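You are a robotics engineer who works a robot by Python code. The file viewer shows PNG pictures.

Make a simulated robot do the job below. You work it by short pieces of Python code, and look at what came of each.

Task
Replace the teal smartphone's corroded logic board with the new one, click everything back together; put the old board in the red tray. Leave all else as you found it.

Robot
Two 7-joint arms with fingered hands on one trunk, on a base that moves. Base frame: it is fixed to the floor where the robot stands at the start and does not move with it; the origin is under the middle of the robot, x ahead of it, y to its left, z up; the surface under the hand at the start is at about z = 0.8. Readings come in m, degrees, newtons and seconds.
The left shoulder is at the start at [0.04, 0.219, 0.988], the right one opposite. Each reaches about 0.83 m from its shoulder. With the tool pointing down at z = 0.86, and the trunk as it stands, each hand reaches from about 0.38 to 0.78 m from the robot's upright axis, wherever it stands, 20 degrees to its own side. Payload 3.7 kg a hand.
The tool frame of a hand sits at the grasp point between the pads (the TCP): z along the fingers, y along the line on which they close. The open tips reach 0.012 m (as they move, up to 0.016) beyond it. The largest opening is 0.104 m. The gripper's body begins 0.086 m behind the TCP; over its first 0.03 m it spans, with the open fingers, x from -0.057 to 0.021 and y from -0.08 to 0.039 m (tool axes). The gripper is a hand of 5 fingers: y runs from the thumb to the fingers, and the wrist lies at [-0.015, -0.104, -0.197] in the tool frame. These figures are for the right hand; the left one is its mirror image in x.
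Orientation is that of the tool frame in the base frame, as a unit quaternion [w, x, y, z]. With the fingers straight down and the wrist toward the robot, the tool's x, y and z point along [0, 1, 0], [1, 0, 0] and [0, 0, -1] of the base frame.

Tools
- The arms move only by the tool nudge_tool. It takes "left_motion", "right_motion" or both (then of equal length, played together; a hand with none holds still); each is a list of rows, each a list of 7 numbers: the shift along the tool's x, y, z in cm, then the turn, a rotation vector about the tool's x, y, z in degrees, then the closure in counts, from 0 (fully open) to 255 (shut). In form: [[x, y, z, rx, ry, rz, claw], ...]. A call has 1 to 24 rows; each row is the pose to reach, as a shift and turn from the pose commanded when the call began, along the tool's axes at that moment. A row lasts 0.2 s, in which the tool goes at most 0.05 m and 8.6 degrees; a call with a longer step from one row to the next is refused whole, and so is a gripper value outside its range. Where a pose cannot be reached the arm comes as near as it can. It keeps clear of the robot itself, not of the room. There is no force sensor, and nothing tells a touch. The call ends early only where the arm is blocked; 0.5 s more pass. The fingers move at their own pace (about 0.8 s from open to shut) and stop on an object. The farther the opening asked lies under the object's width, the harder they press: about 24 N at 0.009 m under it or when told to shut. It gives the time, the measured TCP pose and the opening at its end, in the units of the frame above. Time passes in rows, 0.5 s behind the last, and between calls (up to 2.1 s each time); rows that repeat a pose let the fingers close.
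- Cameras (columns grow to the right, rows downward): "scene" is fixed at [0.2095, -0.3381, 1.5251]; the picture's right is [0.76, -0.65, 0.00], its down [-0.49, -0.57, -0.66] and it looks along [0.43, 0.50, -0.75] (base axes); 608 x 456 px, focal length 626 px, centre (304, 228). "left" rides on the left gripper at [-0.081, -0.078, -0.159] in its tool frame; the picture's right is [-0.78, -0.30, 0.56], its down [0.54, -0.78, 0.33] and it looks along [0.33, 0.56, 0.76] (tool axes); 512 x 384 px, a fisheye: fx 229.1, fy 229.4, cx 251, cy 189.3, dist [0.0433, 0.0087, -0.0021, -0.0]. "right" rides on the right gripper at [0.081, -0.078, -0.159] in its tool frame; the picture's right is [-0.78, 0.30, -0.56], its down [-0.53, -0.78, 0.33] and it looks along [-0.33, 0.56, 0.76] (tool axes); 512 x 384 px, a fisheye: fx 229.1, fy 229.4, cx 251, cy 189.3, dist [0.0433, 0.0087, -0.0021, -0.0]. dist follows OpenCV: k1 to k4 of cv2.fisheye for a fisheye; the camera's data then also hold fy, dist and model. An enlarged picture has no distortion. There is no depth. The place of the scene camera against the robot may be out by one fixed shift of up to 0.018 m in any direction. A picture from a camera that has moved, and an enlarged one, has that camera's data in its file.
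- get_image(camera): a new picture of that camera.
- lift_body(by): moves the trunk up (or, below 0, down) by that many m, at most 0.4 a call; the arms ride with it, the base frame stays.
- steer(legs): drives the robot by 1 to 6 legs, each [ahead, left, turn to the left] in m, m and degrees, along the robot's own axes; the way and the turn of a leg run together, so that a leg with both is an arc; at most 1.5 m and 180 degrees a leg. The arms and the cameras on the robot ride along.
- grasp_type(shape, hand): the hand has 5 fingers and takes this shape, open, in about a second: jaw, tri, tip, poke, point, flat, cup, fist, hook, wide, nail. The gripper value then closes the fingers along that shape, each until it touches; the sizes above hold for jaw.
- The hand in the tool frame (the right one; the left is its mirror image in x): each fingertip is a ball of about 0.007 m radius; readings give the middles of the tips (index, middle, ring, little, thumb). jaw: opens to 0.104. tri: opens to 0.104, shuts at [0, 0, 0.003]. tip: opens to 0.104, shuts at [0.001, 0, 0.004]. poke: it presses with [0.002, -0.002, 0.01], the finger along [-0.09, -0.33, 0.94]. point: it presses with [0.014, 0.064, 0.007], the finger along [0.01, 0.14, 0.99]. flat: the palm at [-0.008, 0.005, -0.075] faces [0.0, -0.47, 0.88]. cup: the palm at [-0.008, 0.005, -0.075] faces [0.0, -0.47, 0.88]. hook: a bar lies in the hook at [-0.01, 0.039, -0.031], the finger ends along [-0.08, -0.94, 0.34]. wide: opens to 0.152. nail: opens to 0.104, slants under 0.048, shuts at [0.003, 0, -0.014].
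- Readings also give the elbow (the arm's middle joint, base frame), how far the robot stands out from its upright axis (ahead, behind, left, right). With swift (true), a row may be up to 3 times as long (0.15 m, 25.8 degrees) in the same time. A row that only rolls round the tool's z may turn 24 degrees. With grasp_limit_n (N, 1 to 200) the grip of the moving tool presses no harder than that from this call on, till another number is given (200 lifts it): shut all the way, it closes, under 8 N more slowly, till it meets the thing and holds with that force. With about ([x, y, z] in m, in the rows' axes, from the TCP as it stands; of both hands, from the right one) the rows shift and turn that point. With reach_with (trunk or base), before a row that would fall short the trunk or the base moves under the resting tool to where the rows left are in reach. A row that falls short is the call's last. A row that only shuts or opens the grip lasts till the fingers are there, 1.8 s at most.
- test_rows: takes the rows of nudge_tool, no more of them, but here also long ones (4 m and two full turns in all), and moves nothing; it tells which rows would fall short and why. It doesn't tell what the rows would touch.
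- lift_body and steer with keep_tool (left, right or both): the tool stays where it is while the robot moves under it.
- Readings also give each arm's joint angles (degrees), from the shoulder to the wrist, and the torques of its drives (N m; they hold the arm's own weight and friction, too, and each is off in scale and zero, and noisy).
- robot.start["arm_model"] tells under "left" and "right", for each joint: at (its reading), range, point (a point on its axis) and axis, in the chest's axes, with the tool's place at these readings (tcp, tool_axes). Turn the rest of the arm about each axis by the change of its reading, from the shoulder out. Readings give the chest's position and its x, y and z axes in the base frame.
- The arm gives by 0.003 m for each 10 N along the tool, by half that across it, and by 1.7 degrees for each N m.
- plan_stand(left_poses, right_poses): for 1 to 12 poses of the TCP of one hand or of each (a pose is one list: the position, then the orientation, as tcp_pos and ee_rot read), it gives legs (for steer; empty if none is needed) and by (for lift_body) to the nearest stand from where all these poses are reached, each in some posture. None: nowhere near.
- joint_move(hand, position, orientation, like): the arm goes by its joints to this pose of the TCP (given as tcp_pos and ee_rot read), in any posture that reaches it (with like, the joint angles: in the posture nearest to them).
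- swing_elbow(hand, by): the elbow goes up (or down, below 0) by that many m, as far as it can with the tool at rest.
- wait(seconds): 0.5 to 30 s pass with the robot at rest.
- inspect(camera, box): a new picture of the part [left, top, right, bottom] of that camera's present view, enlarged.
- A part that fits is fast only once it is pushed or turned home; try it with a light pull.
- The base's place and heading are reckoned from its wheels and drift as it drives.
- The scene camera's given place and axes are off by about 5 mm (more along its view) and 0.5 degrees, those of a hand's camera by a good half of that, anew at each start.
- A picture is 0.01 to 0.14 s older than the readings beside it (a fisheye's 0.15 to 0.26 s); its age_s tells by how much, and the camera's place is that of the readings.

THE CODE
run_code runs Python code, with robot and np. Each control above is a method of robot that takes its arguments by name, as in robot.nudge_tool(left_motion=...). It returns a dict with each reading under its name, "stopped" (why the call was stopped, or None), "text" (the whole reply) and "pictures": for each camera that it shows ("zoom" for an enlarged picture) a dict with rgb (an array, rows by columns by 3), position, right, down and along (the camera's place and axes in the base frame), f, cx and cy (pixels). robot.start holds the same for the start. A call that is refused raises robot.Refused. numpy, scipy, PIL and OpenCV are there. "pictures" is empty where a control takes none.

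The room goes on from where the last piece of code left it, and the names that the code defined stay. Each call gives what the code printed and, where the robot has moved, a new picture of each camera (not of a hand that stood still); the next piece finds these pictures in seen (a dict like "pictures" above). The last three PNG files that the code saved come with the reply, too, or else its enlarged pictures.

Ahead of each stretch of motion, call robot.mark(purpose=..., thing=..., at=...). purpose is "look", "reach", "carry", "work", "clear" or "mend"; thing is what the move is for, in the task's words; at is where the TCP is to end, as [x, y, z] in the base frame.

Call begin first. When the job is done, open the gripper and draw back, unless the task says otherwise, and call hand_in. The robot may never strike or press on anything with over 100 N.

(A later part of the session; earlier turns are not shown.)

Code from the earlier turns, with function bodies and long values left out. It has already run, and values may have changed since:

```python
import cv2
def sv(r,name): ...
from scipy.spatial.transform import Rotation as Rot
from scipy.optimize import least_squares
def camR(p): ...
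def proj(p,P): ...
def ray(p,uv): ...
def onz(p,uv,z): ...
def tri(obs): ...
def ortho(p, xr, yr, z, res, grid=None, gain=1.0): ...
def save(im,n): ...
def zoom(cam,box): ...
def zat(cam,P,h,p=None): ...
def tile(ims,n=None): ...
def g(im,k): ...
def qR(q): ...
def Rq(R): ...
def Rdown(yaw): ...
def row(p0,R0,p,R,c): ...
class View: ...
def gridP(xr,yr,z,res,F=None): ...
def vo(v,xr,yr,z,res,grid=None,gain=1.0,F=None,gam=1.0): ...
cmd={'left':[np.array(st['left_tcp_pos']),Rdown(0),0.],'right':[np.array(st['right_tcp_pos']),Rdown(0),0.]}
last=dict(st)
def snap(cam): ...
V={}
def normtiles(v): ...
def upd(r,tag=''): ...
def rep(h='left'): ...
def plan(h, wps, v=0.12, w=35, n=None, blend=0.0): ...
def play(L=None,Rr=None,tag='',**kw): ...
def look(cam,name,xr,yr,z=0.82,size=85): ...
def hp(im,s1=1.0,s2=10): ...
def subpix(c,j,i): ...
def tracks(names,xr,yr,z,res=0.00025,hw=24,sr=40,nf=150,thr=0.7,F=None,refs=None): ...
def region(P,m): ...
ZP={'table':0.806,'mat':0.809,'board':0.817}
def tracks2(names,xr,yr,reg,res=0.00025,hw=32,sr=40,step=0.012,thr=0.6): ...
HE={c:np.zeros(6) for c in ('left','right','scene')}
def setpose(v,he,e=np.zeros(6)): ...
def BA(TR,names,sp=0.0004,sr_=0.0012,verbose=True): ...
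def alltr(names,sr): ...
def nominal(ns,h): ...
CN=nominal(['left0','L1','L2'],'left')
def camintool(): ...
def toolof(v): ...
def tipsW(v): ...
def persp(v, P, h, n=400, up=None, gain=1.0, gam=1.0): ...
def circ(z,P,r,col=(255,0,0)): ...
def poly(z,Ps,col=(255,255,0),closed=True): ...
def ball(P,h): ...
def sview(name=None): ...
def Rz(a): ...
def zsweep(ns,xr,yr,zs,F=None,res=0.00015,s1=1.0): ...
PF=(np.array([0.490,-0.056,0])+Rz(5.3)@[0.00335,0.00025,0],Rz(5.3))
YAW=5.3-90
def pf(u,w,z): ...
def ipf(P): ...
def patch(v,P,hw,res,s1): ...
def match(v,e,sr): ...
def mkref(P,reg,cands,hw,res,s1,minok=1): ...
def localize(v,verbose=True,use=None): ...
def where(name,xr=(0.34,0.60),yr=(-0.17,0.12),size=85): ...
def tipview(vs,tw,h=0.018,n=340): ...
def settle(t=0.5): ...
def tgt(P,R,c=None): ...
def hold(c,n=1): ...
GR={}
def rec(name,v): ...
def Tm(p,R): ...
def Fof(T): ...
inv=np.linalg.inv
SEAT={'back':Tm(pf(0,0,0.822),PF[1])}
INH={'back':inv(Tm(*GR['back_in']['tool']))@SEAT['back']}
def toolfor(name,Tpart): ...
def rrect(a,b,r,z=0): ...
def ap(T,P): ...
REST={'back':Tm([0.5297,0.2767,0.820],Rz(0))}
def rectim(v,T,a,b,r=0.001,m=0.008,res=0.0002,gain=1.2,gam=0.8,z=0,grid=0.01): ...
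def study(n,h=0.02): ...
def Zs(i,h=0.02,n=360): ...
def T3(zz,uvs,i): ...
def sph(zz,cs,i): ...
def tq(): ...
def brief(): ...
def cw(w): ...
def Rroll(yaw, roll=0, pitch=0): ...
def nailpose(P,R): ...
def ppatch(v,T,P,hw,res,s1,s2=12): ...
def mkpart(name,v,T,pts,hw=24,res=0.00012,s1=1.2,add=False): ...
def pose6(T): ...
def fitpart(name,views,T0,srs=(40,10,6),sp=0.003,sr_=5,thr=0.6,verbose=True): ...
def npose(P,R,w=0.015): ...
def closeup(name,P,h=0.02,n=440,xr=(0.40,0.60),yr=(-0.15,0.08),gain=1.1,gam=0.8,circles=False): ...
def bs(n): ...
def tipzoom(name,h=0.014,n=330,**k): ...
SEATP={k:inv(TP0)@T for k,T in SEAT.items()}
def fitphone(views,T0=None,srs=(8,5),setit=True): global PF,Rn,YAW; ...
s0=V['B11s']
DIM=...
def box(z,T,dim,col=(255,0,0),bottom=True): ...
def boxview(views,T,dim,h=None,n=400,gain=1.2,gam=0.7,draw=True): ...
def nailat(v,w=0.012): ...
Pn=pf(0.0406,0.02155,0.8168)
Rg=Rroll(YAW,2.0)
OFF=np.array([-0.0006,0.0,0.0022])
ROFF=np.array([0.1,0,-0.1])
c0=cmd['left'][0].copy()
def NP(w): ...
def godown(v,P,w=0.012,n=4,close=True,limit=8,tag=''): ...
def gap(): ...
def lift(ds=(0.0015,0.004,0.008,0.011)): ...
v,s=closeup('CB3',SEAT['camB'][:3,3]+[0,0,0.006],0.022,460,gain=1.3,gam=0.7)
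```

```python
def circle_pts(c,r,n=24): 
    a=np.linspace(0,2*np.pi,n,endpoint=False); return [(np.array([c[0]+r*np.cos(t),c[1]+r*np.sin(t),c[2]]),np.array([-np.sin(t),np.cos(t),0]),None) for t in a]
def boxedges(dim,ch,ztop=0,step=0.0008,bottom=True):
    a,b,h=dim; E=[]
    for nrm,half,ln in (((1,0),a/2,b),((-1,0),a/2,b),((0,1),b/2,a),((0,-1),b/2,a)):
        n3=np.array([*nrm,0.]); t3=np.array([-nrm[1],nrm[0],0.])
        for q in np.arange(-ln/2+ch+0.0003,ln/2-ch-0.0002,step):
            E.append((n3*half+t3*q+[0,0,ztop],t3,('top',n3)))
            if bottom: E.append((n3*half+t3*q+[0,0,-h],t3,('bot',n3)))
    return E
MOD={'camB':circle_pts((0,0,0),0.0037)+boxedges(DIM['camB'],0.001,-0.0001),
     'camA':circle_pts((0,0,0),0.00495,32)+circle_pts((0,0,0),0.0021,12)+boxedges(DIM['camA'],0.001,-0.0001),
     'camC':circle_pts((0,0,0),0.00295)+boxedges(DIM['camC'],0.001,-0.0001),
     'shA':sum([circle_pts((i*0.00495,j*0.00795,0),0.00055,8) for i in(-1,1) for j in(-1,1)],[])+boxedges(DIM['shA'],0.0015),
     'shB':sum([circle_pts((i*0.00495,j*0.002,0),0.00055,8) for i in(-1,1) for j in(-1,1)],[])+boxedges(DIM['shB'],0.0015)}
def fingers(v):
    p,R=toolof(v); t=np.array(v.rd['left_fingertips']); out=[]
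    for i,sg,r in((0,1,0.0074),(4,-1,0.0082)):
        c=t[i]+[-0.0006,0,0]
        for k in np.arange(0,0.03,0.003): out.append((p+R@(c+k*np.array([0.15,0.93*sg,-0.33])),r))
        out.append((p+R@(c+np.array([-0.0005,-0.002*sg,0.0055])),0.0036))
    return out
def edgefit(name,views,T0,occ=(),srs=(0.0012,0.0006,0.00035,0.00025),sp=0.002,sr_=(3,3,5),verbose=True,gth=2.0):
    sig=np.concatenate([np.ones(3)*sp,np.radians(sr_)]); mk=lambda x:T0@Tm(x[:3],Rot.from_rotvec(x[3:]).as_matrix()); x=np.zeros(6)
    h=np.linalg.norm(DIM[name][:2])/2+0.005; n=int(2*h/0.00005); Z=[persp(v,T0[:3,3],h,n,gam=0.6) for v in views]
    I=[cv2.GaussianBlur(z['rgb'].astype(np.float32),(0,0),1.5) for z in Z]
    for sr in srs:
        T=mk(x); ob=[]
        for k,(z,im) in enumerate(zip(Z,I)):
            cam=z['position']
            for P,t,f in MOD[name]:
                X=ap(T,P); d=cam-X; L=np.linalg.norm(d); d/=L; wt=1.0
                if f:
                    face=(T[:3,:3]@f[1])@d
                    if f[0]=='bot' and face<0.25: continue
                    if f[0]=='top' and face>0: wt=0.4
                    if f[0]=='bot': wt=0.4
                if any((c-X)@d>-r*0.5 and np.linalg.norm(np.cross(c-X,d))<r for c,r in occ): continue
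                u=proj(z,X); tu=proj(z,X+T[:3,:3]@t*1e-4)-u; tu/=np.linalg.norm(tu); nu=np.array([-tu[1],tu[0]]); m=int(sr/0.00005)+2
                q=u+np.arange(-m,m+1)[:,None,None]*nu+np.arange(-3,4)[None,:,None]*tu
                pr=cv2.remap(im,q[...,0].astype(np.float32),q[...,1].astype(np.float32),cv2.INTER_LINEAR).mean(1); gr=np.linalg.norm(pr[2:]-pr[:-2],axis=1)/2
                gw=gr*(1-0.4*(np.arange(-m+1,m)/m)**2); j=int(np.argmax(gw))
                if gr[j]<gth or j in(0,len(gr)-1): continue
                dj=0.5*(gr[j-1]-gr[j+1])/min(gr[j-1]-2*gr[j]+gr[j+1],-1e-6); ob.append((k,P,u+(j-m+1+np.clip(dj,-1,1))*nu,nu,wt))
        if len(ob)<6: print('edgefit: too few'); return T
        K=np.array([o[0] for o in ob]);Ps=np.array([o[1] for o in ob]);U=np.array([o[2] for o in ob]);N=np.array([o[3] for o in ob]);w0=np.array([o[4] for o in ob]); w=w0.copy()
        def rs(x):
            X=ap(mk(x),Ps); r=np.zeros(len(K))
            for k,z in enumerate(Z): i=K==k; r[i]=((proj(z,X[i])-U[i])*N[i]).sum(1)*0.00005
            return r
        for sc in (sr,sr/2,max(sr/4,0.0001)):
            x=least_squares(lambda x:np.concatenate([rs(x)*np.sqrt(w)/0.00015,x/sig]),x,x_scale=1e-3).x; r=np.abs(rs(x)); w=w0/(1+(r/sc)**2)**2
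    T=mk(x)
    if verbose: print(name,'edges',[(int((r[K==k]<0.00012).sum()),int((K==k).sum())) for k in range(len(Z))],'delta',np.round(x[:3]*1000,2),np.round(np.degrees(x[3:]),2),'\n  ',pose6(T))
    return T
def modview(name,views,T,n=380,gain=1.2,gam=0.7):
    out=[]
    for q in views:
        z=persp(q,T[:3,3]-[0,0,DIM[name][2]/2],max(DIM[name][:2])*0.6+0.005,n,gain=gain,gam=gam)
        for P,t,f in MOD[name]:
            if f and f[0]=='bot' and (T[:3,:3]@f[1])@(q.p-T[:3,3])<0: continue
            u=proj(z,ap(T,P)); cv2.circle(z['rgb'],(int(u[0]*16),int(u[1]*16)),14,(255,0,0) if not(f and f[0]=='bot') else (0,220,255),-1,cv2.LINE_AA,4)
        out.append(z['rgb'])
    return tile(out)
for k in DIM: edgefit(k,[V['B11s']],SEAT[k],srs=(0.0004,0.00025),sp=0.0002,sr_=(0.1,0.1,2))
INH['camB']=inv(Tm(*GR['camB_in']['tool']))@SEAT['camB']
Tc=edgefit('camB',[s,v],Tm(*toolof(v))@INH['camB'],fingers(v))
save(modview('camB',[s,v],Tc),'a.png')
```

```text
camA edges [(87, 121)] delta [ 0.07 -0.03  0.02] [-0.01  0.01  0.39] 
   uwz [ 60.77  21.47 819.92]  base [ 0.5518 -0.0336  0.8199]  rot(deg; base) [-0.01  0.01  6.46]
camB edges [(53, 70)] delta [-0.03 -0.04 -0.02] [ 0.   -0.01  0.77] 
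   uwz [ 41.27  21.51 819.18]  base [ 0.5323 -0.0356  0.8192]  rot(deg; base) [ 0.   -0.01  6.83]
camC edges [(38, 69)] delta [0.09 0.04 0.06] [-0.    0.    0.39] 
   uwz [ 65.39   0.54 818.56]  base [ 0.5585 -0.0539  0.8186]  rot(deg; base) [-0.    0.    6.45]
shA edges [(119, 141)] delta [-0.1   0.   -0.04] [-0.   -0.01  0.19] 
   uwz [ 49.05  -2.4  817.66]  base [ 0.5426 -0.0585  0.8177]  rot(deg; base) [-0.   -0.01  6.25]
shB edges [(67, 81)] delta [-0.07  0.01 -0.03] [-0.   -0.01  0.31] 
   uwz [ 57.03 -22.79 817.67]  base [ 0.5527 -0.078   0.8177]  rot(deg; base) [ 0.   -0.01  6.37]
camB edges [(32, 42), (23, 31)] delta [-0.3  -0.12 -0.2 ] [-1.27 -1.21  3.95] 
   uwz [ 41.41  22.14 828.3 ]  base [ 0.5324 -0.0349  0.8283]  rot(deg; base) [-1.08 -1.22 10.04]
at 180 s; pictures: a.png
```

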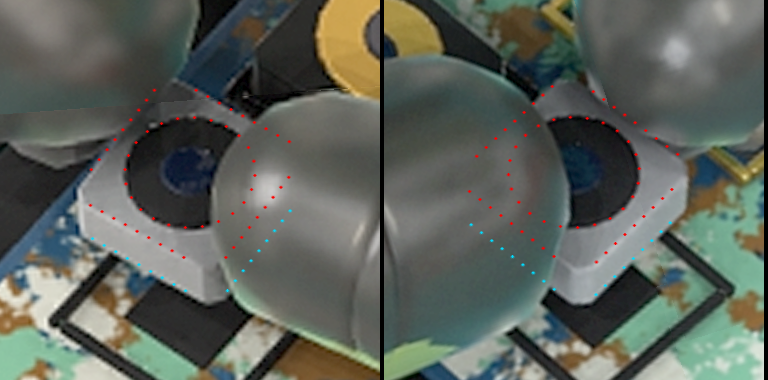

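```python
ZM=ZP['mat']
def mat_where(name): return where(name,(0.36,0.61),(-0.10,0.14),100)
def carry_to_mat(k,xy,yaw=0,up=0.008):
    global OFF,ROFF
    REST[k]=Tm([xy[0],xy[1],ZM+DIM[k][2]],Rz(yaw)); p,R=toolfor(k,REST[k]); OFF=np.array([-0.0007,0.0002,0.0018]); ROFF=np.array([0.1,0.05,-0.2])
    robot.mark(purpose='carry',thing=NAME[k]+' to the mat',at=list(p)); c0=cmd['left'][0].copy()
    play(plan('left',[(c0+[0,0,up],None,None),tgt(p+[0,0,0.024],R),tgt(p+[0,0,0.004],R)],v=0.11,blend=0.2),None,'carry '+k); settle(); print('gap',gap())
    v=mat_where(k+'_m'); T0=Tm(*toolof(v))@INH[k]; s=sview(k+'_ms'); s.cover(ball(T0[:3,3],0.02),60); normtiles(s); v.cover(ball(T0[:3,3],0.015),60); normtiles(v)
    T=edgefit(k,[s,v],T0,fingers(v)); save(modview(k,[s,v],T,300),'a.png'); return v,s,T
def setdown(k,T,openw,press=0.0002):
    c0=cmd['left'][0].copy(); dz=T[2,3]-(ZM+DIM[k][2])+press
    L=plan('left',[(c0-[0,0,dz],None,None)],n=3); e=L[-1]; L+=[e,(e[0],e[1],cw(openw))]
    play(L,None,'set '+k); REST[k]=Tm([T[0,3],T[1,3],ZM+DIM[k][2]],Rz(np.degrees(np.arctan2(T[1,0],T[0,0]))))
NAME={'camA':'black main camera','camB':'silver camera','camC':'small white camera','shA':'large shield','shB':'copper shield'}
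INH['camB']=inv(Tm(*toolof(v)))@Tc
v,s,T=carry_to_mat('camB',(0.447,0.068))
if gap()>0.017 and abs(T[2,3]-0.8136)<0.003: setdown('camB',T,0.013)
```

```text
left t 182.8 tcp [0.4497 0.0683 0.8024] err mm [-1.9  1.4 -0.3] rot err [ 0.07  0.09 -0.17] w 0.0 stopped None
gap 0.0109
loc left {'mat': (31, [-0.02, -0.03]), 'holder': (24, [0.03, -0.31]), 'board': (53, [-0.0, 0.09]), 'table': (45, [-0.01, 0.01])} med 0.181
camB_m tool [0.4501 0.0686 0.8029] phone frame mm [-29.55 133.83 802.94] true-cmd mm [-1.58  1.72  0.29] deg [ 0.08  0.01 -0.32] true-read [0.36 0.53 0.34]
camB edges [(0, 0), (6, 11)] delta [ 0.78 -0.04  0.28] [-0.   -0.58 -0.16] 
   uwz [-32.62 135.03 812.39]  base [0.4469 0.0695 0.8124]  rot(deg; base) [-0.02 -0.62 -0.28]
at 183 s; pictures: scene, left, a.png
```

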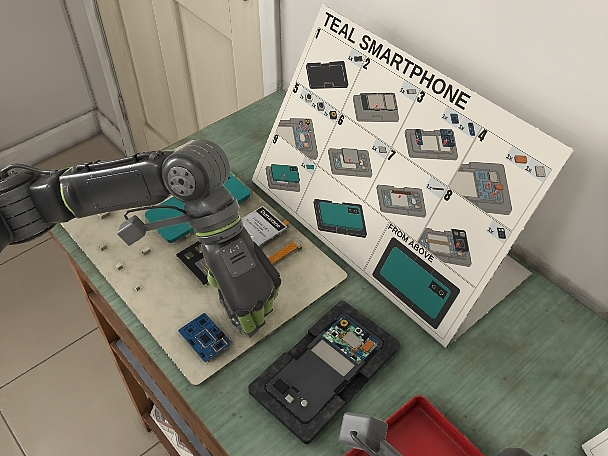

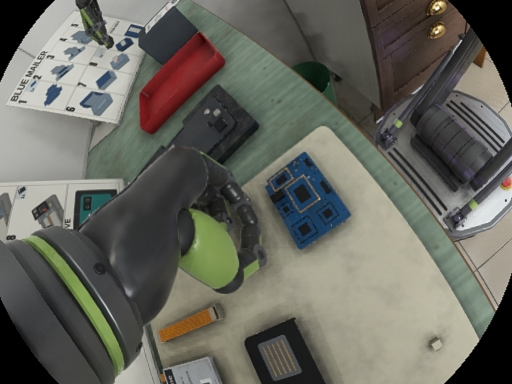

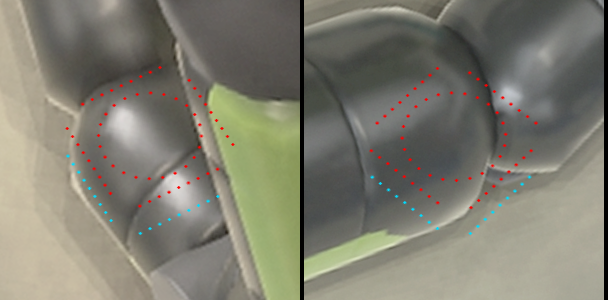

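```python
s=look('scene','SS1',(0.33,0.64),(-0.32,0.43),0.81,70); setpose(s,HE['scene'])
save(vo(s,(0.32,0.64),(-0.32,0.43),0.808,0.00055,0.05,1.1,None,0.8),'a.png')
v=V['camB_m']; v.area((0.33,0.64),(-0.3,0.3),0.81,85); normtiles(v)
save(vo(v,(0.32,0.64),(-0.32,0.43),0.808,0.00055,0.05,1.1,None,0.8),'b.png')
```

```text
at 183 s; pictures: a.png, b.png
```

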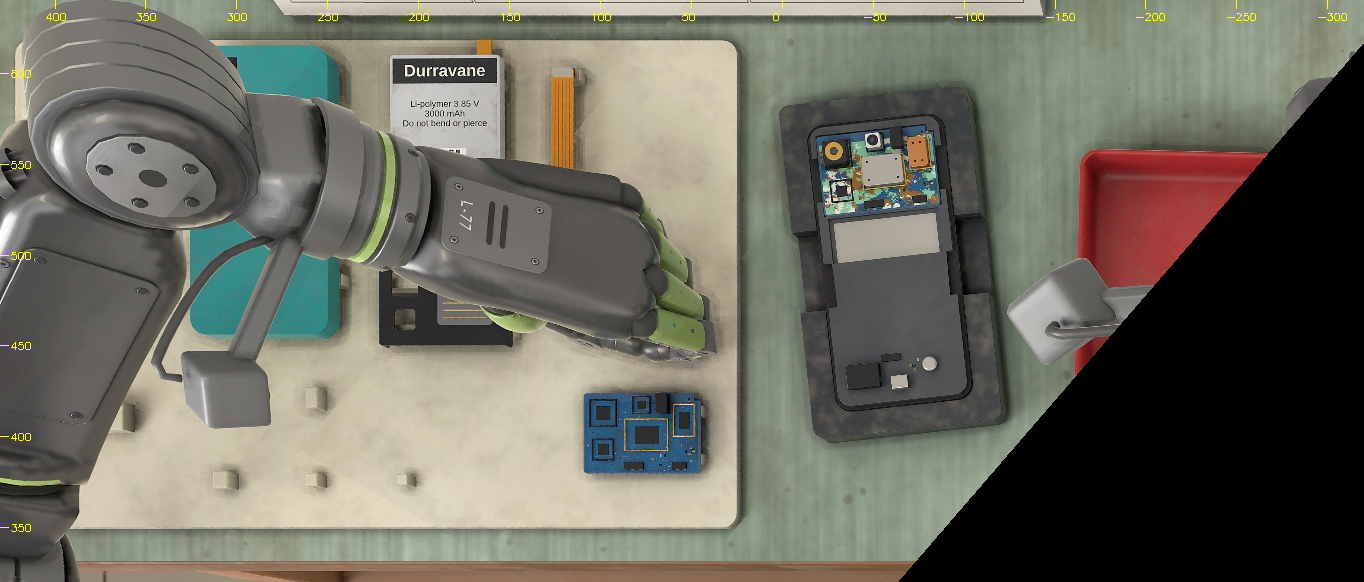

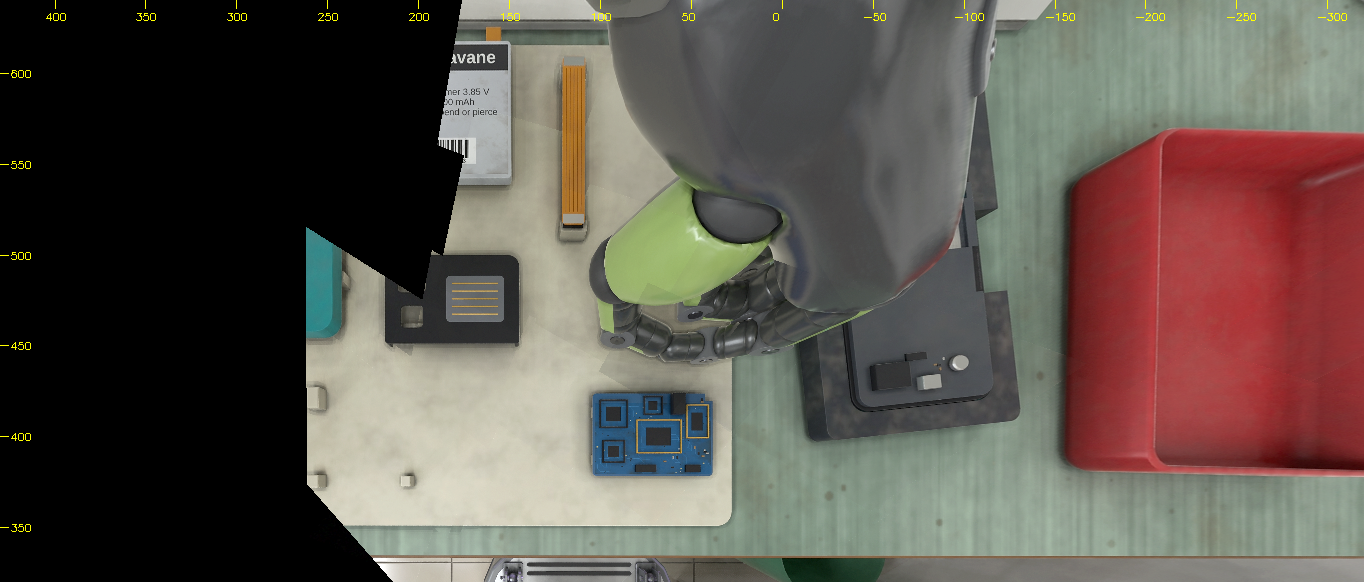

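```python
rr=look('right','R4',(0.33,0.70),(-0.5,0.2),0.81,70); localize(rr)
save(vo(rr,(0.30,0.70),(-0.5,0.2),0.808,0.00055,0.05,1.5,None,0.8),'a.png')
v.cover(ball([0.47,0.065,0.81],0.03),50); normtiles(v)
save(tile([persp(q,[0.47,0.065,0.81],0.045,450,gain=1.3,gam=0.7)['rgb'] for q in (s,v,rr)]),'b.png')
a=zoom('left',[330,20,512,260]); b=zoom('scene',[0,230,300,456]); save(tile([a['rgb'],b['rgb']]),'c.png')
```

```text
loc right {'mat': (25, [0.0, -0.03]), 'holder': (33, [0.02, 0.07]), 'table': (100, [0.0, -0.02])} med 0.13
at 183 s; pictures: a.png, b.png, c.png
```

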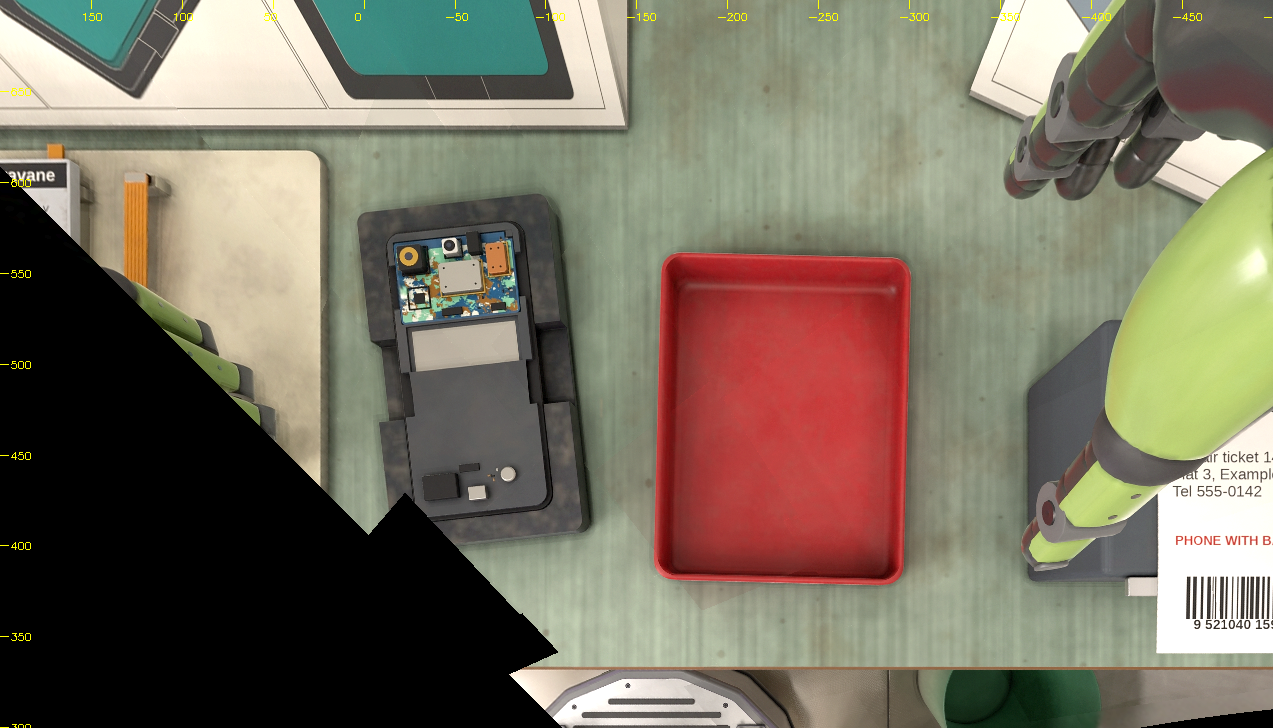

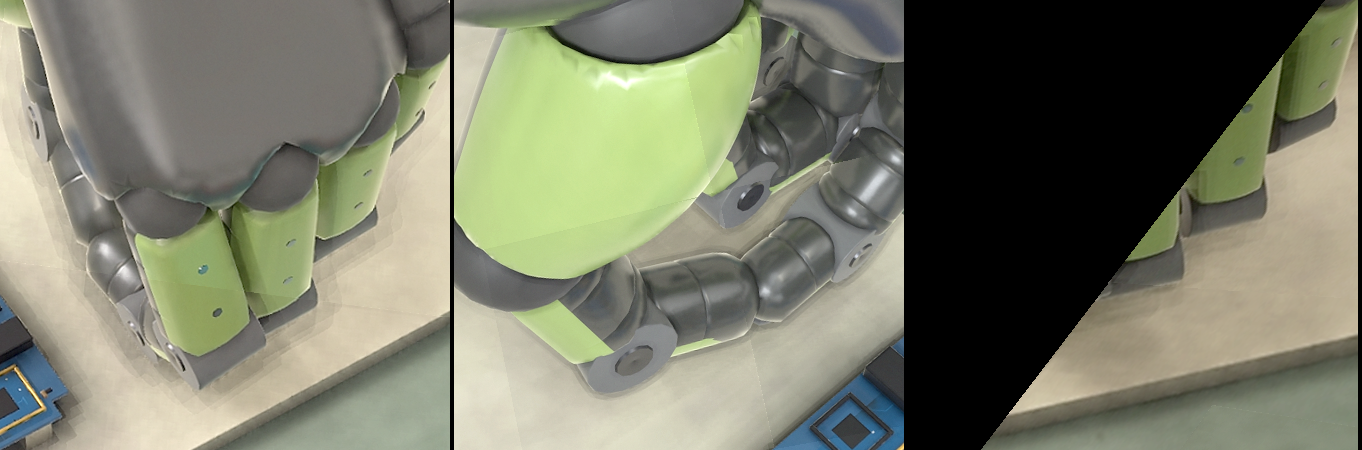

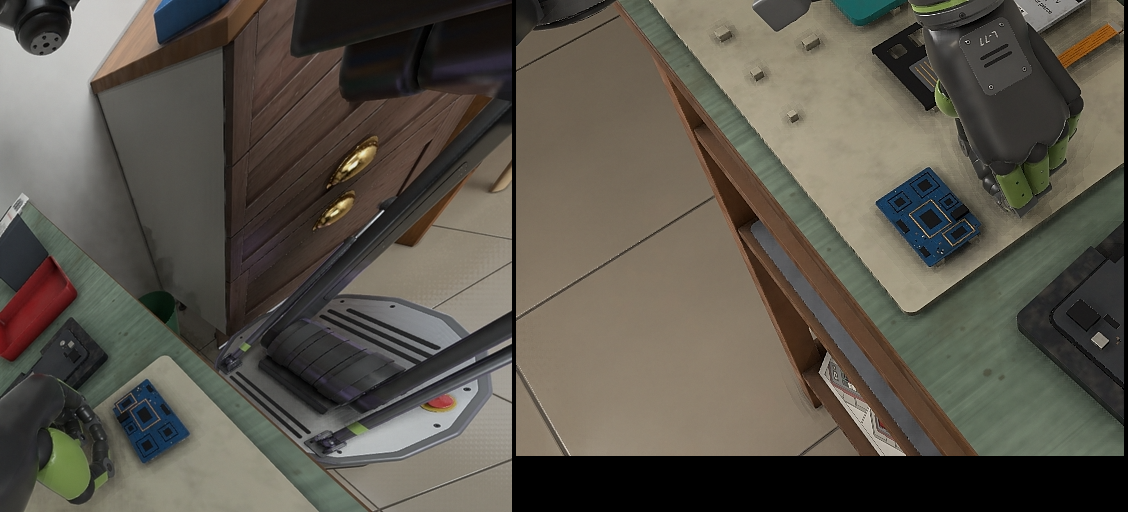

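```python
robot.mark(purpose='mend',thing='silver camera that slipped from the nails',at=list(cmd['left'][0]+[0,0,0.07]))
r=play(plan('left',[(cmd['left'][0]+[0,0,0.07],None,cw(0.014))],v=0.08),None,'up'); settle()
s=look('scene','SS2',(0.33,0.64),(-0.15,0.43),0.81,70); setpose(s,HE['scene'])
v=where('LL2',(0.33,0.64),(-0.3,0.3))
save(np.concatenate([vo(q,(0.32,0.64),(-0.2,0.43),0.808,0.0006,0.05,1.1,None,0.8) for q in (s,v)],0),'a.png')
```

```text
left t 185.0 tcp [0.4507 0.068  0.8729] err mm [-0.9  1.1  0.2] rot err [ 0.07 -0.03 -0.17] w 0.0136 stopped None
loc left {'mat': (45, [-0.0, -0.04]), 'holder': (24, [0.04, -0.29]), 'board': (53, [-0.01, 0.08]), 'table': (76, [0.01, 0.01])} med 0.145
LL2 tool [0.4504 0.0669 0.8735] phone frame mm [-29.36 132.08 873.52] true-cmd mm [-1.2  -0.    0.86] deg [ 0.07 -0.13 -0.3 ] true-read [-0.25 -1.09  0.92]
at 185 s; pictures: scene, left, a.png
```

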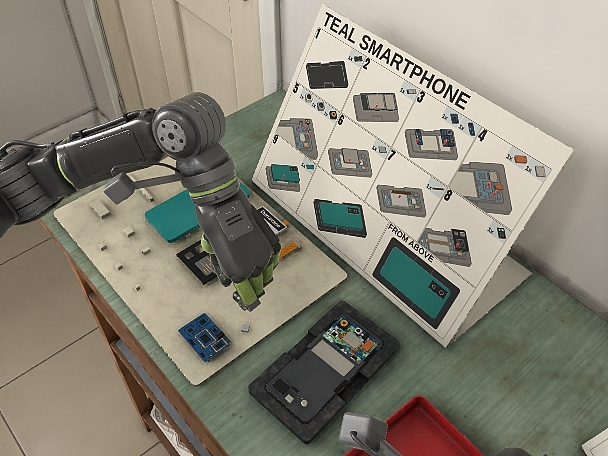

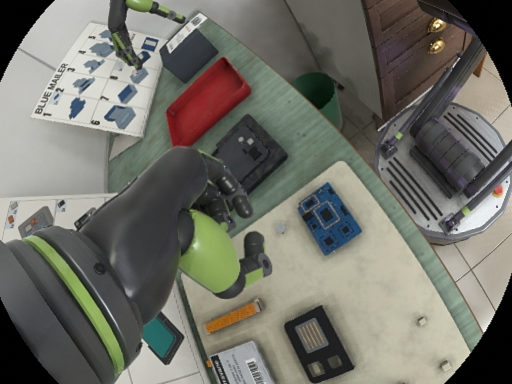

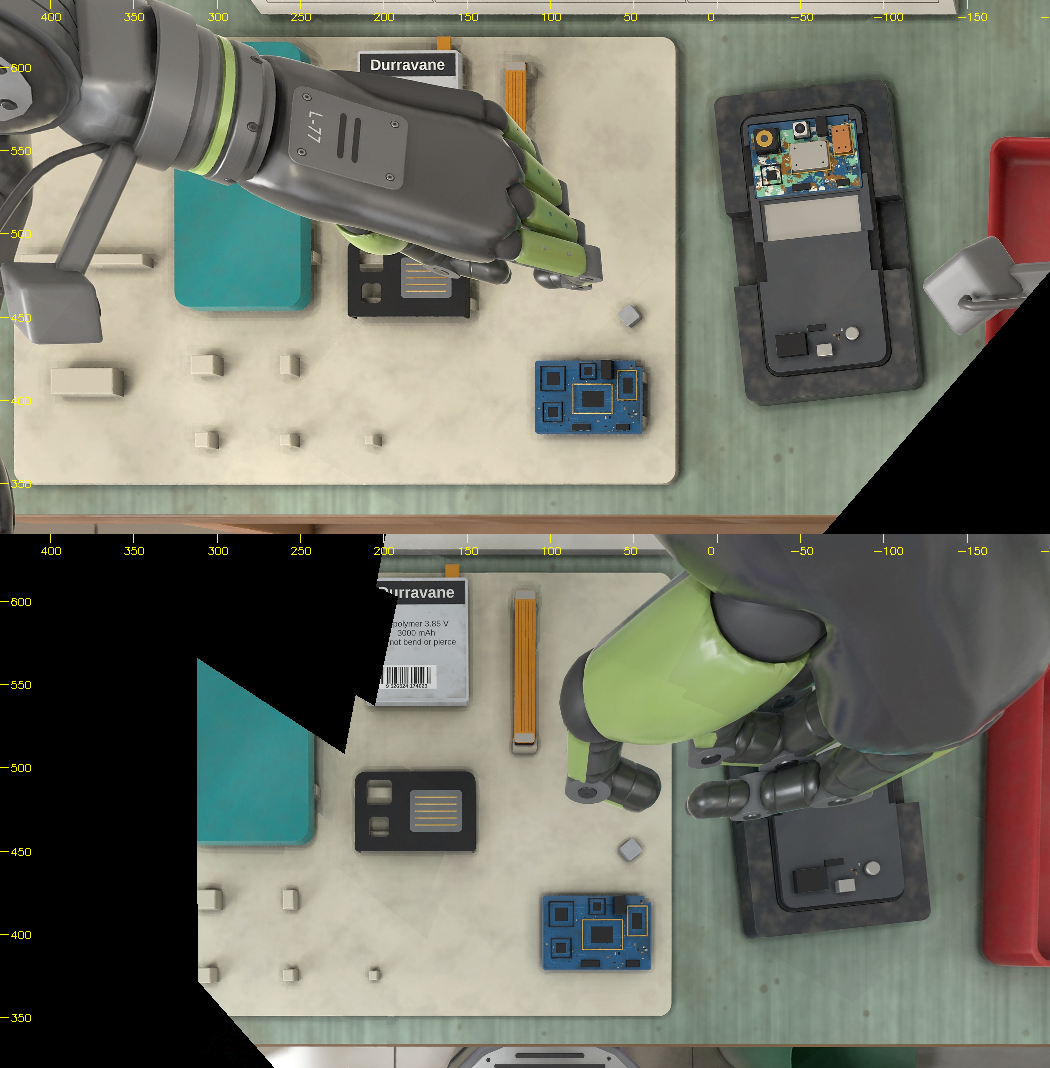

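```python
P=np.array([0.451,0.0525,ZM+0.0037])
for q in (s,v): q.cover(ball(P,0.012),50); normtiles(q)
DIM['camBf']=DIM['camB']; MOD['camBf']=boxedges(DIM['camB'],0.001,0)
best=None
Tf=edgefit('camBf',[s,v],Tm(P,Rz(-38)),srs=(0.0016,0.001,0.0005,0.0003),sr_=(1,1,15))
t=zoom('right',[225,265,330,375])
save(tile([modview('camBf',[s,v],Tf,400),cv2.resize(g(t['rgb'],1.3),(400,400))]),'a.png')
```

```text
camBf edges [(37, 39), (36, 45)] delta [-0.24 -0.59  0.47] [  0.58  -0.53 -12.78] 
   uwz [-30.91 117.43 810.09]  base [0.4504 0.0522 0.8101]  rot(deg; base) [  0.38  -0.71 -50.77]
at 185 s; pictures: a.png
```

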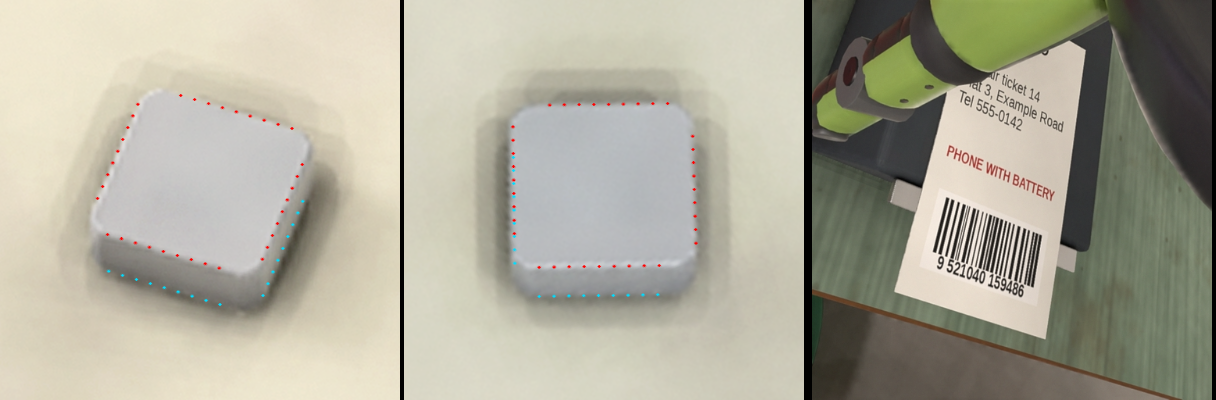

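```python
Pq=np.array([0.4504,0.0522,0.8078]); Rq1=Rroll(-50.8,-0.5,-22); Ps=np.array([0.412,0.158,ZM+0.0049]); Rq2=Rroll(-90,-0.5,62)
c0,R0,_=cmd['left']
print(robot.test_rows(left_motion=[row(c0,R0,npose(Pq,Rq1),Rq1,220),row(c0,R0,npose(Ps+[0,0,0.02],Rq2),Rq2,220),row(c0,R0,npose(Ps,Rq2),Rq2,220)])['text'])
OFF=np.array([-0.001,0.0005,0.0015]); ROFF=np.array([0.05,0,-0.2])
robot.mark(purpose='mend',thing='silver camera: turn it lens up',at=list(npose(Pq,Rq1)))
r=play(plan('left',[tgt(npose(Pq+[0,0,0.025],Rq1),Rq1,cw(0.0115)),tgt(npose(Pq+[0,0,0.008],Rq1),Rq1)],v=0.08,w=38,blend=0.15),None,'to flipped'); settle(); brief()
v=mat_where('Q1'); tw=tipsW(v); print(np.round(tw*1000,1),'nail',nailat(v)); s=sview('Q1s'); s.area((0.43,0.54),(0.02,0.12),0.82,70); normtiles(s)
save(tile([persp(q,[0.47,0.065,0.825],0.06,520,gain=1.2,gam=0.7)['rgb'] for q in (s,v)]),'a.png')
```

```text
left hand would fall short: row 2 (row 2: joint 4 at its end (1 is at the shoulder); short by 0.007 m and 6.0 degrees; another posture of the arm reaches the last pose; with reach_with the robot looks for a place from which the rows are in reach)
left fingertips at the last pose, as now bent (base frame): [[0.406, 0.145, 0.816], [0.381, 0.163, 0.841], [0.383, 0.166, 0.86], [0.382, 0.167, 0.873], [0.405, 0.173, 0.816]]
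left t 187.9 tcp [0.4505 0.054  0.8082] err mm [-1.4  2.   1.9] rot err [0.08 0.13 0.16] w 0.0126 stopped None
  z 0.808 cmd 0.8063 idx [-0.0027  0.0136 -0.014 ] th [-0.0028 -0.0137 -0.015 ] tq [13.92  1.1   7.75  2.56  0.34  0.81 -0.05]
loc left {'mat': (14, [0.1, -0.06]), 'holder': (33, [0.0, -0.14]), 'board': (53, [-0.01, 0.05]), 'table': (44, [-0.0, 0.03])} med 0.127
Q1 tool [0.4511 0.0531 0.8082] phone frame mm [-30.18 118.31 808.24] true-cmd mm [-0.81  1.1   1.94] deg [ 0.15  0.07 -0.03] true-read [ 0.38 -0.88  0.24]
[[461.8  44.4 822.3]
 [468.   71.7 849.6]
 [480.8  86.3 849.5]
 [488.5  95.3 852.8]
 [444.6  65.7 823.1]] nail [0.4505 0.0527 0.8163]
at 188 s; pictures: scene, left, a.png
```

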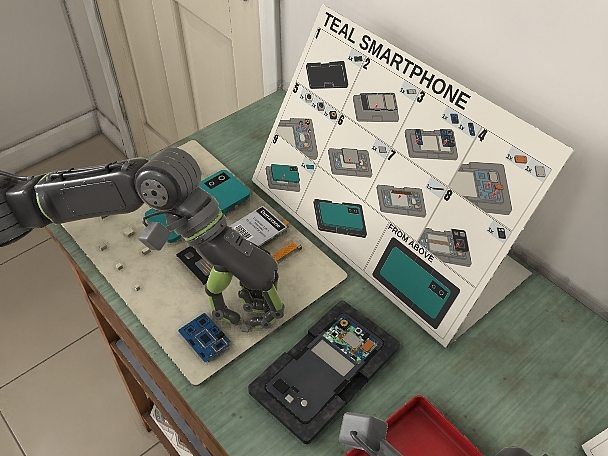

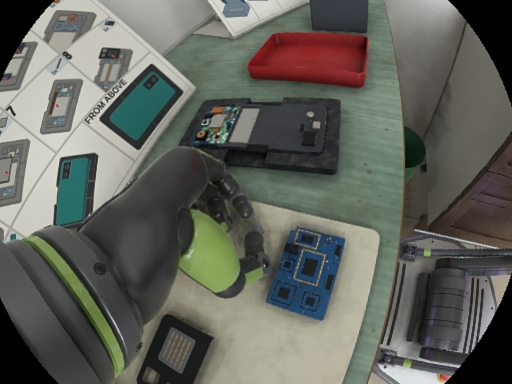

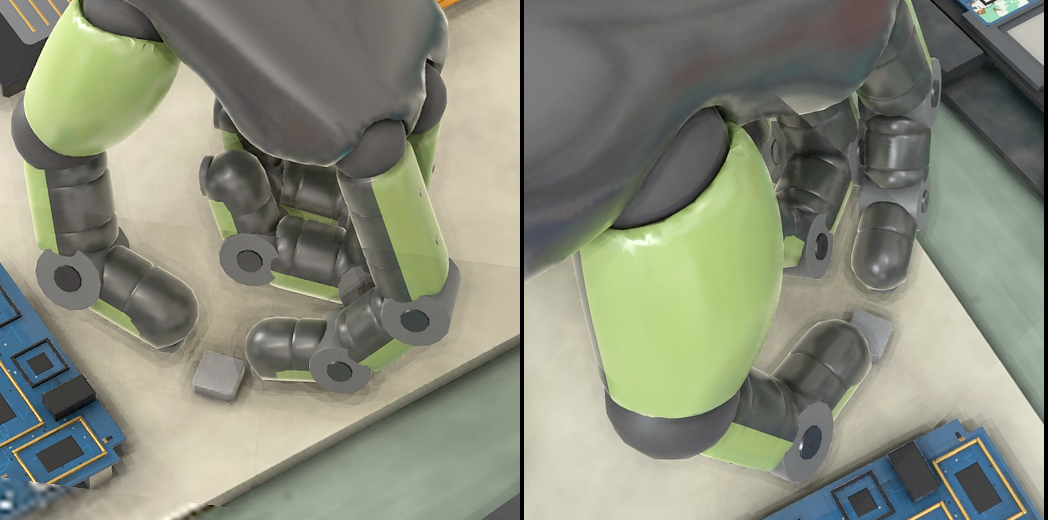

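```python
c0,R0,_=cmd['left']
for P in ([0.412,0.158],[0.425,0.13],[0.43,0.10]):
  for yaw in (-75,-90,-105,-120):
    for ph in (55,60):
        Rq=Rroll(yaw,-0.5,ph); p=npose([*P,ZM+0.0049],Rq); r=robot.test_rows(left_motion=[row(c0,R0,p+[0,0,0.015],Rq,220),row(c0,R0,p,Rq,220)])
        print(P,yaw,ph,'cam',np.round(p+Rq@CN[0],3),'wrist',np.round(p+Rq@[0.015,-0.104,-0.197],3),r['text'].split('\n')[0][:110])
save(np.zeros((8,8,3),np.uint8),'a.png')
```

```text
[0.412, 0.158] -75 55 cam [0.228 0.191 0.834] wrist [0.245 0.223 0.934] left hand would fall short: row 1, 2 (row 1: joint 4 at its end (1 is at the shoulder); short by 0.016 m and 1
[0.412, 0.158] -75 60 cam [0.227 0.191 0.819] wrist [0.236 0.22  0.921] left hand would fall short: row 1, 2 (row 1: joint 4 at its end (1 is at the shoulder); short by 0.022 m and 1
[0.412, 0.158] -90 55 cam [0.243 0.237 0.834] wrist [0.268 0.264 0.934] every row is in reach
[0.412, 0.158] -90 60 cam [0.242 0.237 0.819] wrist [0.258 0.264 0.921] every row is in reach
[0.412, 0.158] -105 55 cam [0.269 0.279 0.834] wrist [0.3   0.297 0.934] every row is in reach
[0.412, 0.158] -105 60 cam [0.268 0.279 0.819] wrist [0.29  0.3   0.921] every row is in reach
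[0.412, 0.158] -120 55 cam [0.305 0.311 0.834] wrist [0.34  0.322 0.934] every row is in reach
[0.412, 0.158] -120 60 cam [0.304 0.312 0.819] wrist [0.331 0.327 0.921] every row is in reach
[0.425, 0.13] -75 55 cam [0.241 0.163 0.834] wrist [0.258 0.195 0.934] left hand would fall short: row 1, 2 (row 1: joint 4 at its end (1 is at the shoulder); short by 0.005 m and 4
[0.425, 0.13] -75 60 cam [0.24  0.163 0.819] wrist [0.249 0.192 0.921] left hand would fall short: row 1, 2 (row 1: joint 4 at its end (1 is at the shoulder); short by 0.01 m and 9.
[0.425, 0.13] -90 55 cam [0.256 0.209 0.834] wrist [0.281 0.236 0.934] every row is in reach
[0.425, 0.13] -90 60 cam [0.255 0.209 0.819] wrist [0.271 0.236 0.921] every row is in reach
[0.425, 0.13] -105 55 cam [0.282 0.251 0.834] wrist [0.313 0.269 0.934] every row is in reach
[0.425, 0.13] -105 60 cam [0.281 0.251 0.819] wrist [0.303 0.272 0.921] every row is in reach
[0.425, 0.13] -120 55 cam [0.318 0.283 0.834] wrist [0.353 0.294 0.934] every row is in reach
[0.425, 0.13] -120 60 cam [0.317 0.284 0.819] wrist [0.344 0.299 0.921] every row is in reach
[0.43, 0.1] -75 55 cam [0.246 0.133 0.834] wrist [0.263 0.165 0.934] every row is in reach
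[0.43, 0.1] -75 60 cam [0.245 0.133 0.819] wrist [0.254 0.162 0.921] every row is in reach
[0.43, 0.1] -90 55 cam [0.261 0.179 0.834] wrist [0.286 0.206 0.934] every row is in reach
[0.43, 0.1] -90 60 cam [0.26  0.179 0.819] wrist [0.276 0.206 0.921] every row is in reach
[0.43, 0.1] -105 55 cam [0.287 0.221 0.834] wrist [0.318 0.239 0.934] every row is in reach
[0.43, 0.1] -105 60 cam [0.286 0.221 0.819] wrist [0.308 0.242 0.921] every row is in reach
[0.43, 0.1] -120 55 cam [0.323 0.253 0.834] wrist [0.358 0.264 0.934] every row is in reach
[0.43, 0.1] -120 60 cam [0.322 0.254 0.819] wrist [0.349 0.269 0.921] every row is in reach
at 188 s; pictures: scene, a.png
```

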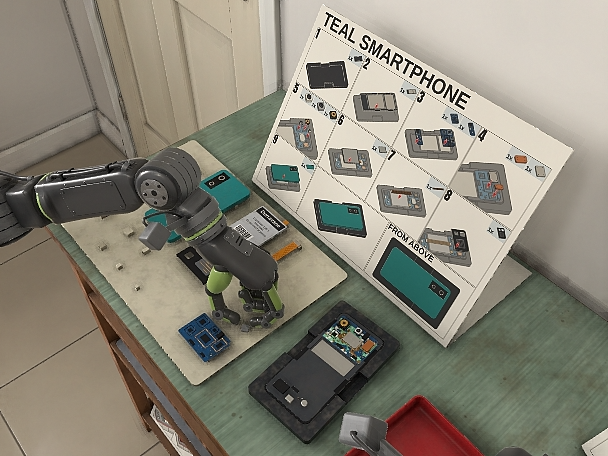

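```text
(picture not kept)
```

```python
r=godown(v,[0.4504,0.0522,0.8075],limit=4); brief(); print('gap',gap())
v=mat_where('Q2'); print('nail',nailat(v)); s=sview('Q2s'); s.cover(ball(Pq,0.02),60); normtiles(s); v.cover(ball(Pq,0.015),60); normtiles(v)
Tf=edgefit('camBf',[s,v],Tf,fingers(v))
save(tile([persp(q,Pq+[0,0,0.002],0.015,420,gain=1.2,gam=0.7)['rgb'] for q in (s,v)]),'a.png')
```

```text
left t 190.5 tcp [0.4514 0.0523 0.7993] err mm [-0.4  0.8  1.8] rot err [0.22 0.06 0.15] w 0.0051 stopped None
  z 0.7993 cmd 0.7975 idx [-0.0041  0.0084 -0.0126] th [-0.0034 -0.012  -0.0153] tq [13.59  1.96  7.76  2.89  0.39  0.8  -0.07]
gap 0.0204
loc left {'mat': (14, [0.04, -0.04]), 'holder': (32, [0.02, -0.12]), 'board': (53, [-0.0, 0.04]), 'table': (45, [-0.0, 0.04])} med 0.132
Q2 tool [0.4515 0.0521 0.7995] phone frame mm [-29.86 117.23 799.54] true-cmd mm [-0.28  0.57  2.04] deg [ 0.15  0.08 -0.04] true-read [ 0.11 -0.21  0.24]
nail [0.4509 0.0517 0.8076]
camBf edges [(11, 24), (4, 11)] delta [ 0.51 -0.54 -0.18] [ 1.98  0.93 -1.9 ] 
   uwz [-31.08 116.71 809.91]  base [0.4504 0.0514 0.8099]  rot(deg; base) [  2.66  -0.71 -52.65]
at 190 s; pictures: scene, left, a.png
```

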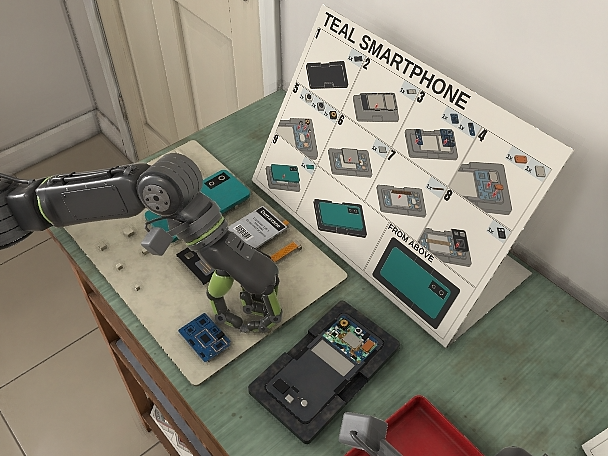

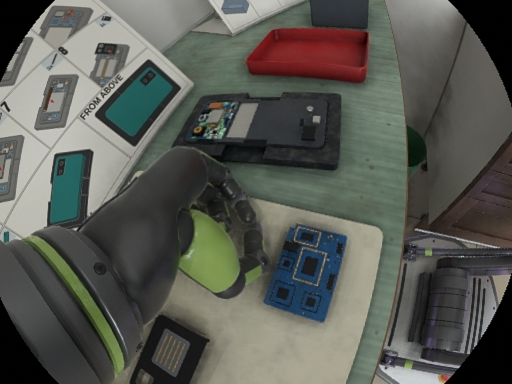

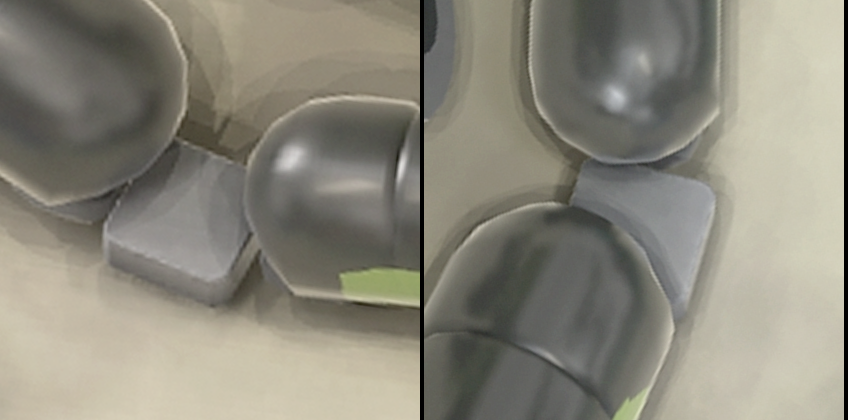

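```python
INH['camBf']=inv(Tm(*toolof(v)))@Tm([0.4504,0.0516,0.8100],Rz(-51))
Rq2=Rroll(-95,-0.5,58); Ps=np.array([0.415,0.160,ZM+0.0053]); OFF=np.array([-0.0005,0.0005,0.001]); ROFF=np.zeros(3)
r=lift((0.003,0.008)); print('gap',gap())
if gap()>0.018:
    wps=[]
    for f,dz in ((0.1,0.018),(0.35,0.022),(0.6,0.021),(0.85,0.016),(1.0,0.004)):
        R=Rroll(-50.8+(-95+50.8)*f,-0.5,-22+80*f); P=Pq+(Ps-Pq)*min(1,f*1.15)+[0,0,dz]; wps.append(tgt(npose(P,R),R))
    r=play(plan('left',wps,v=0.1,w=41),None,'turn over'); settle(); brief(); print('gap',gap())
v=where('Q3',(0.36,0.61),(-0.05,0.2),100); print('nail',nailat(v)); T0=Tm(*toolof(v))@INH['camBf']; print(pose6(T0))
s=sview('Q3s'); s.cover(ball(T0[:3,3],0.025),60); normtiles(s); v.cover(ball(T0[:3,3],0.02),60); normtiles(v)
save(boxview([s,v],T0,DIM['camB'],0.018,440),'a.png')
```

```text
left t 191.2 tcp [0.4511 0.0529 0.8062] err mm [-0.7  1.4  0.7] rot err [ 0.14 -0.11  0.03] w 0.0052 stopped None
gap 0.021400000000000002
left t 195.0 tcp [0.4224 0.1609 0.8155] err mm [-1.   2.2  2.1] rot err [0.24 0.02 0.04] w 0.0053 stopped None
  z 0.8155 cmd 0.8134 idx [-0.0037  0.0087 -0.0127] th [-0.0034 -0.012  -0.0153] tq [ 6.44  6.27  7.25  2.39 -0.08  1.    0.08]
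gap 0.0207
loc left {'mat': (6, [0.06, -0.0]), 'table': (12, [0.03, 0.02])} med 0.198
Q3 tool [0.423  0.1596 0.8144] phone frame mm [-46.91 227.11 814.41] true-cmd mm [-0.5   0.81  0.99] deg [ 0.27 -0.09 -0.14] true-read [ 0.55 -1.34 -1.09]
nail [0.4149 0.1603 0.8151]
uwz [-57.15 229.5  815.06]  base [0.4125 0.1608 0.8151]  rot(deg; base) [ 60.09 -65.13 -78.3 ]
at 196 s; pictures: scene, left, a.png
```

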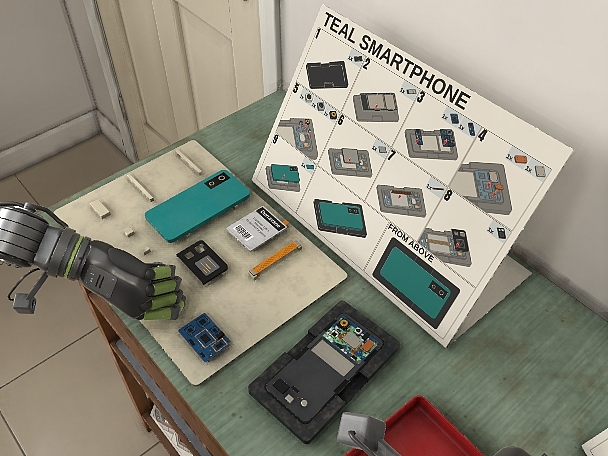

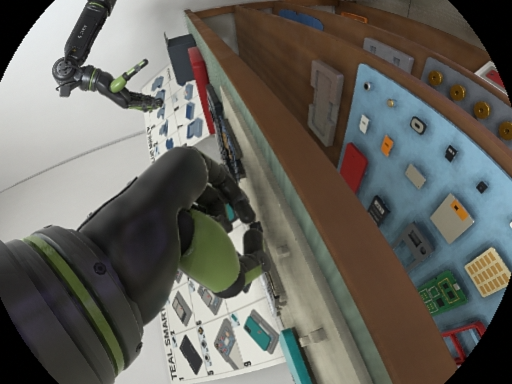

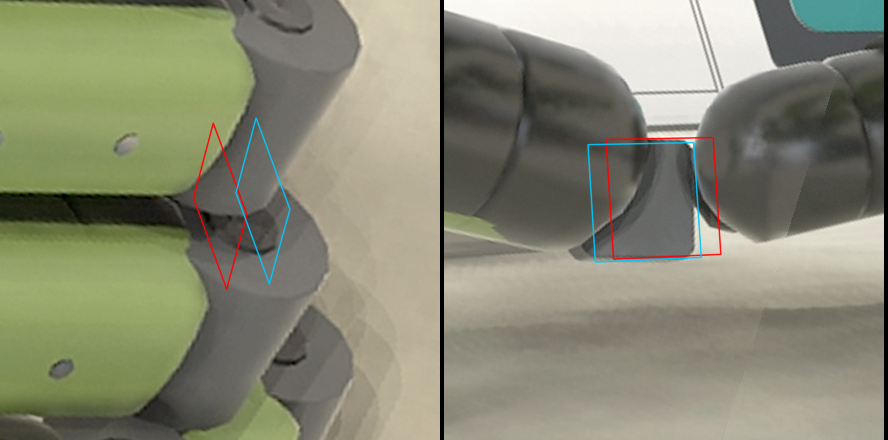

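```python
c0=cmd['left'][0].copy()
L=plan('left',[(c0-[0,0,0.0042],None,None)],n=3); e=L[-1]; L+=[e,e,(e[0],e[1],cw(0.018))]
r=play(L,None,'stand'); settle(); brief()
v=snap('left'); setpose(v,HE['left']); P=np.array([0.414,0.162,0.811]); v.cover(ball(P,0.02),60); normtiles(v)
save(persp(v,P,0.02,440,gain=1.2,gam=0.7)['rgb'],'a.png')
```

```text
left t 197.8 tcp [0.4227 0.1603 0.8098] err mm [-0.7  1.6  0.6] rot err [0.24 0.02 0.04] w 0.0184 stopped None
  z 0.8098 cmd 0.8092 idx [-0.0036  0.0154 -0.0138] th [-0.0025 -0.0174 -0.015 ] tq [ 6.73  6.21  7.24  2.19 -0.11  1.03  0.03]
at 198 s; pictures: scene, left, a.png
```

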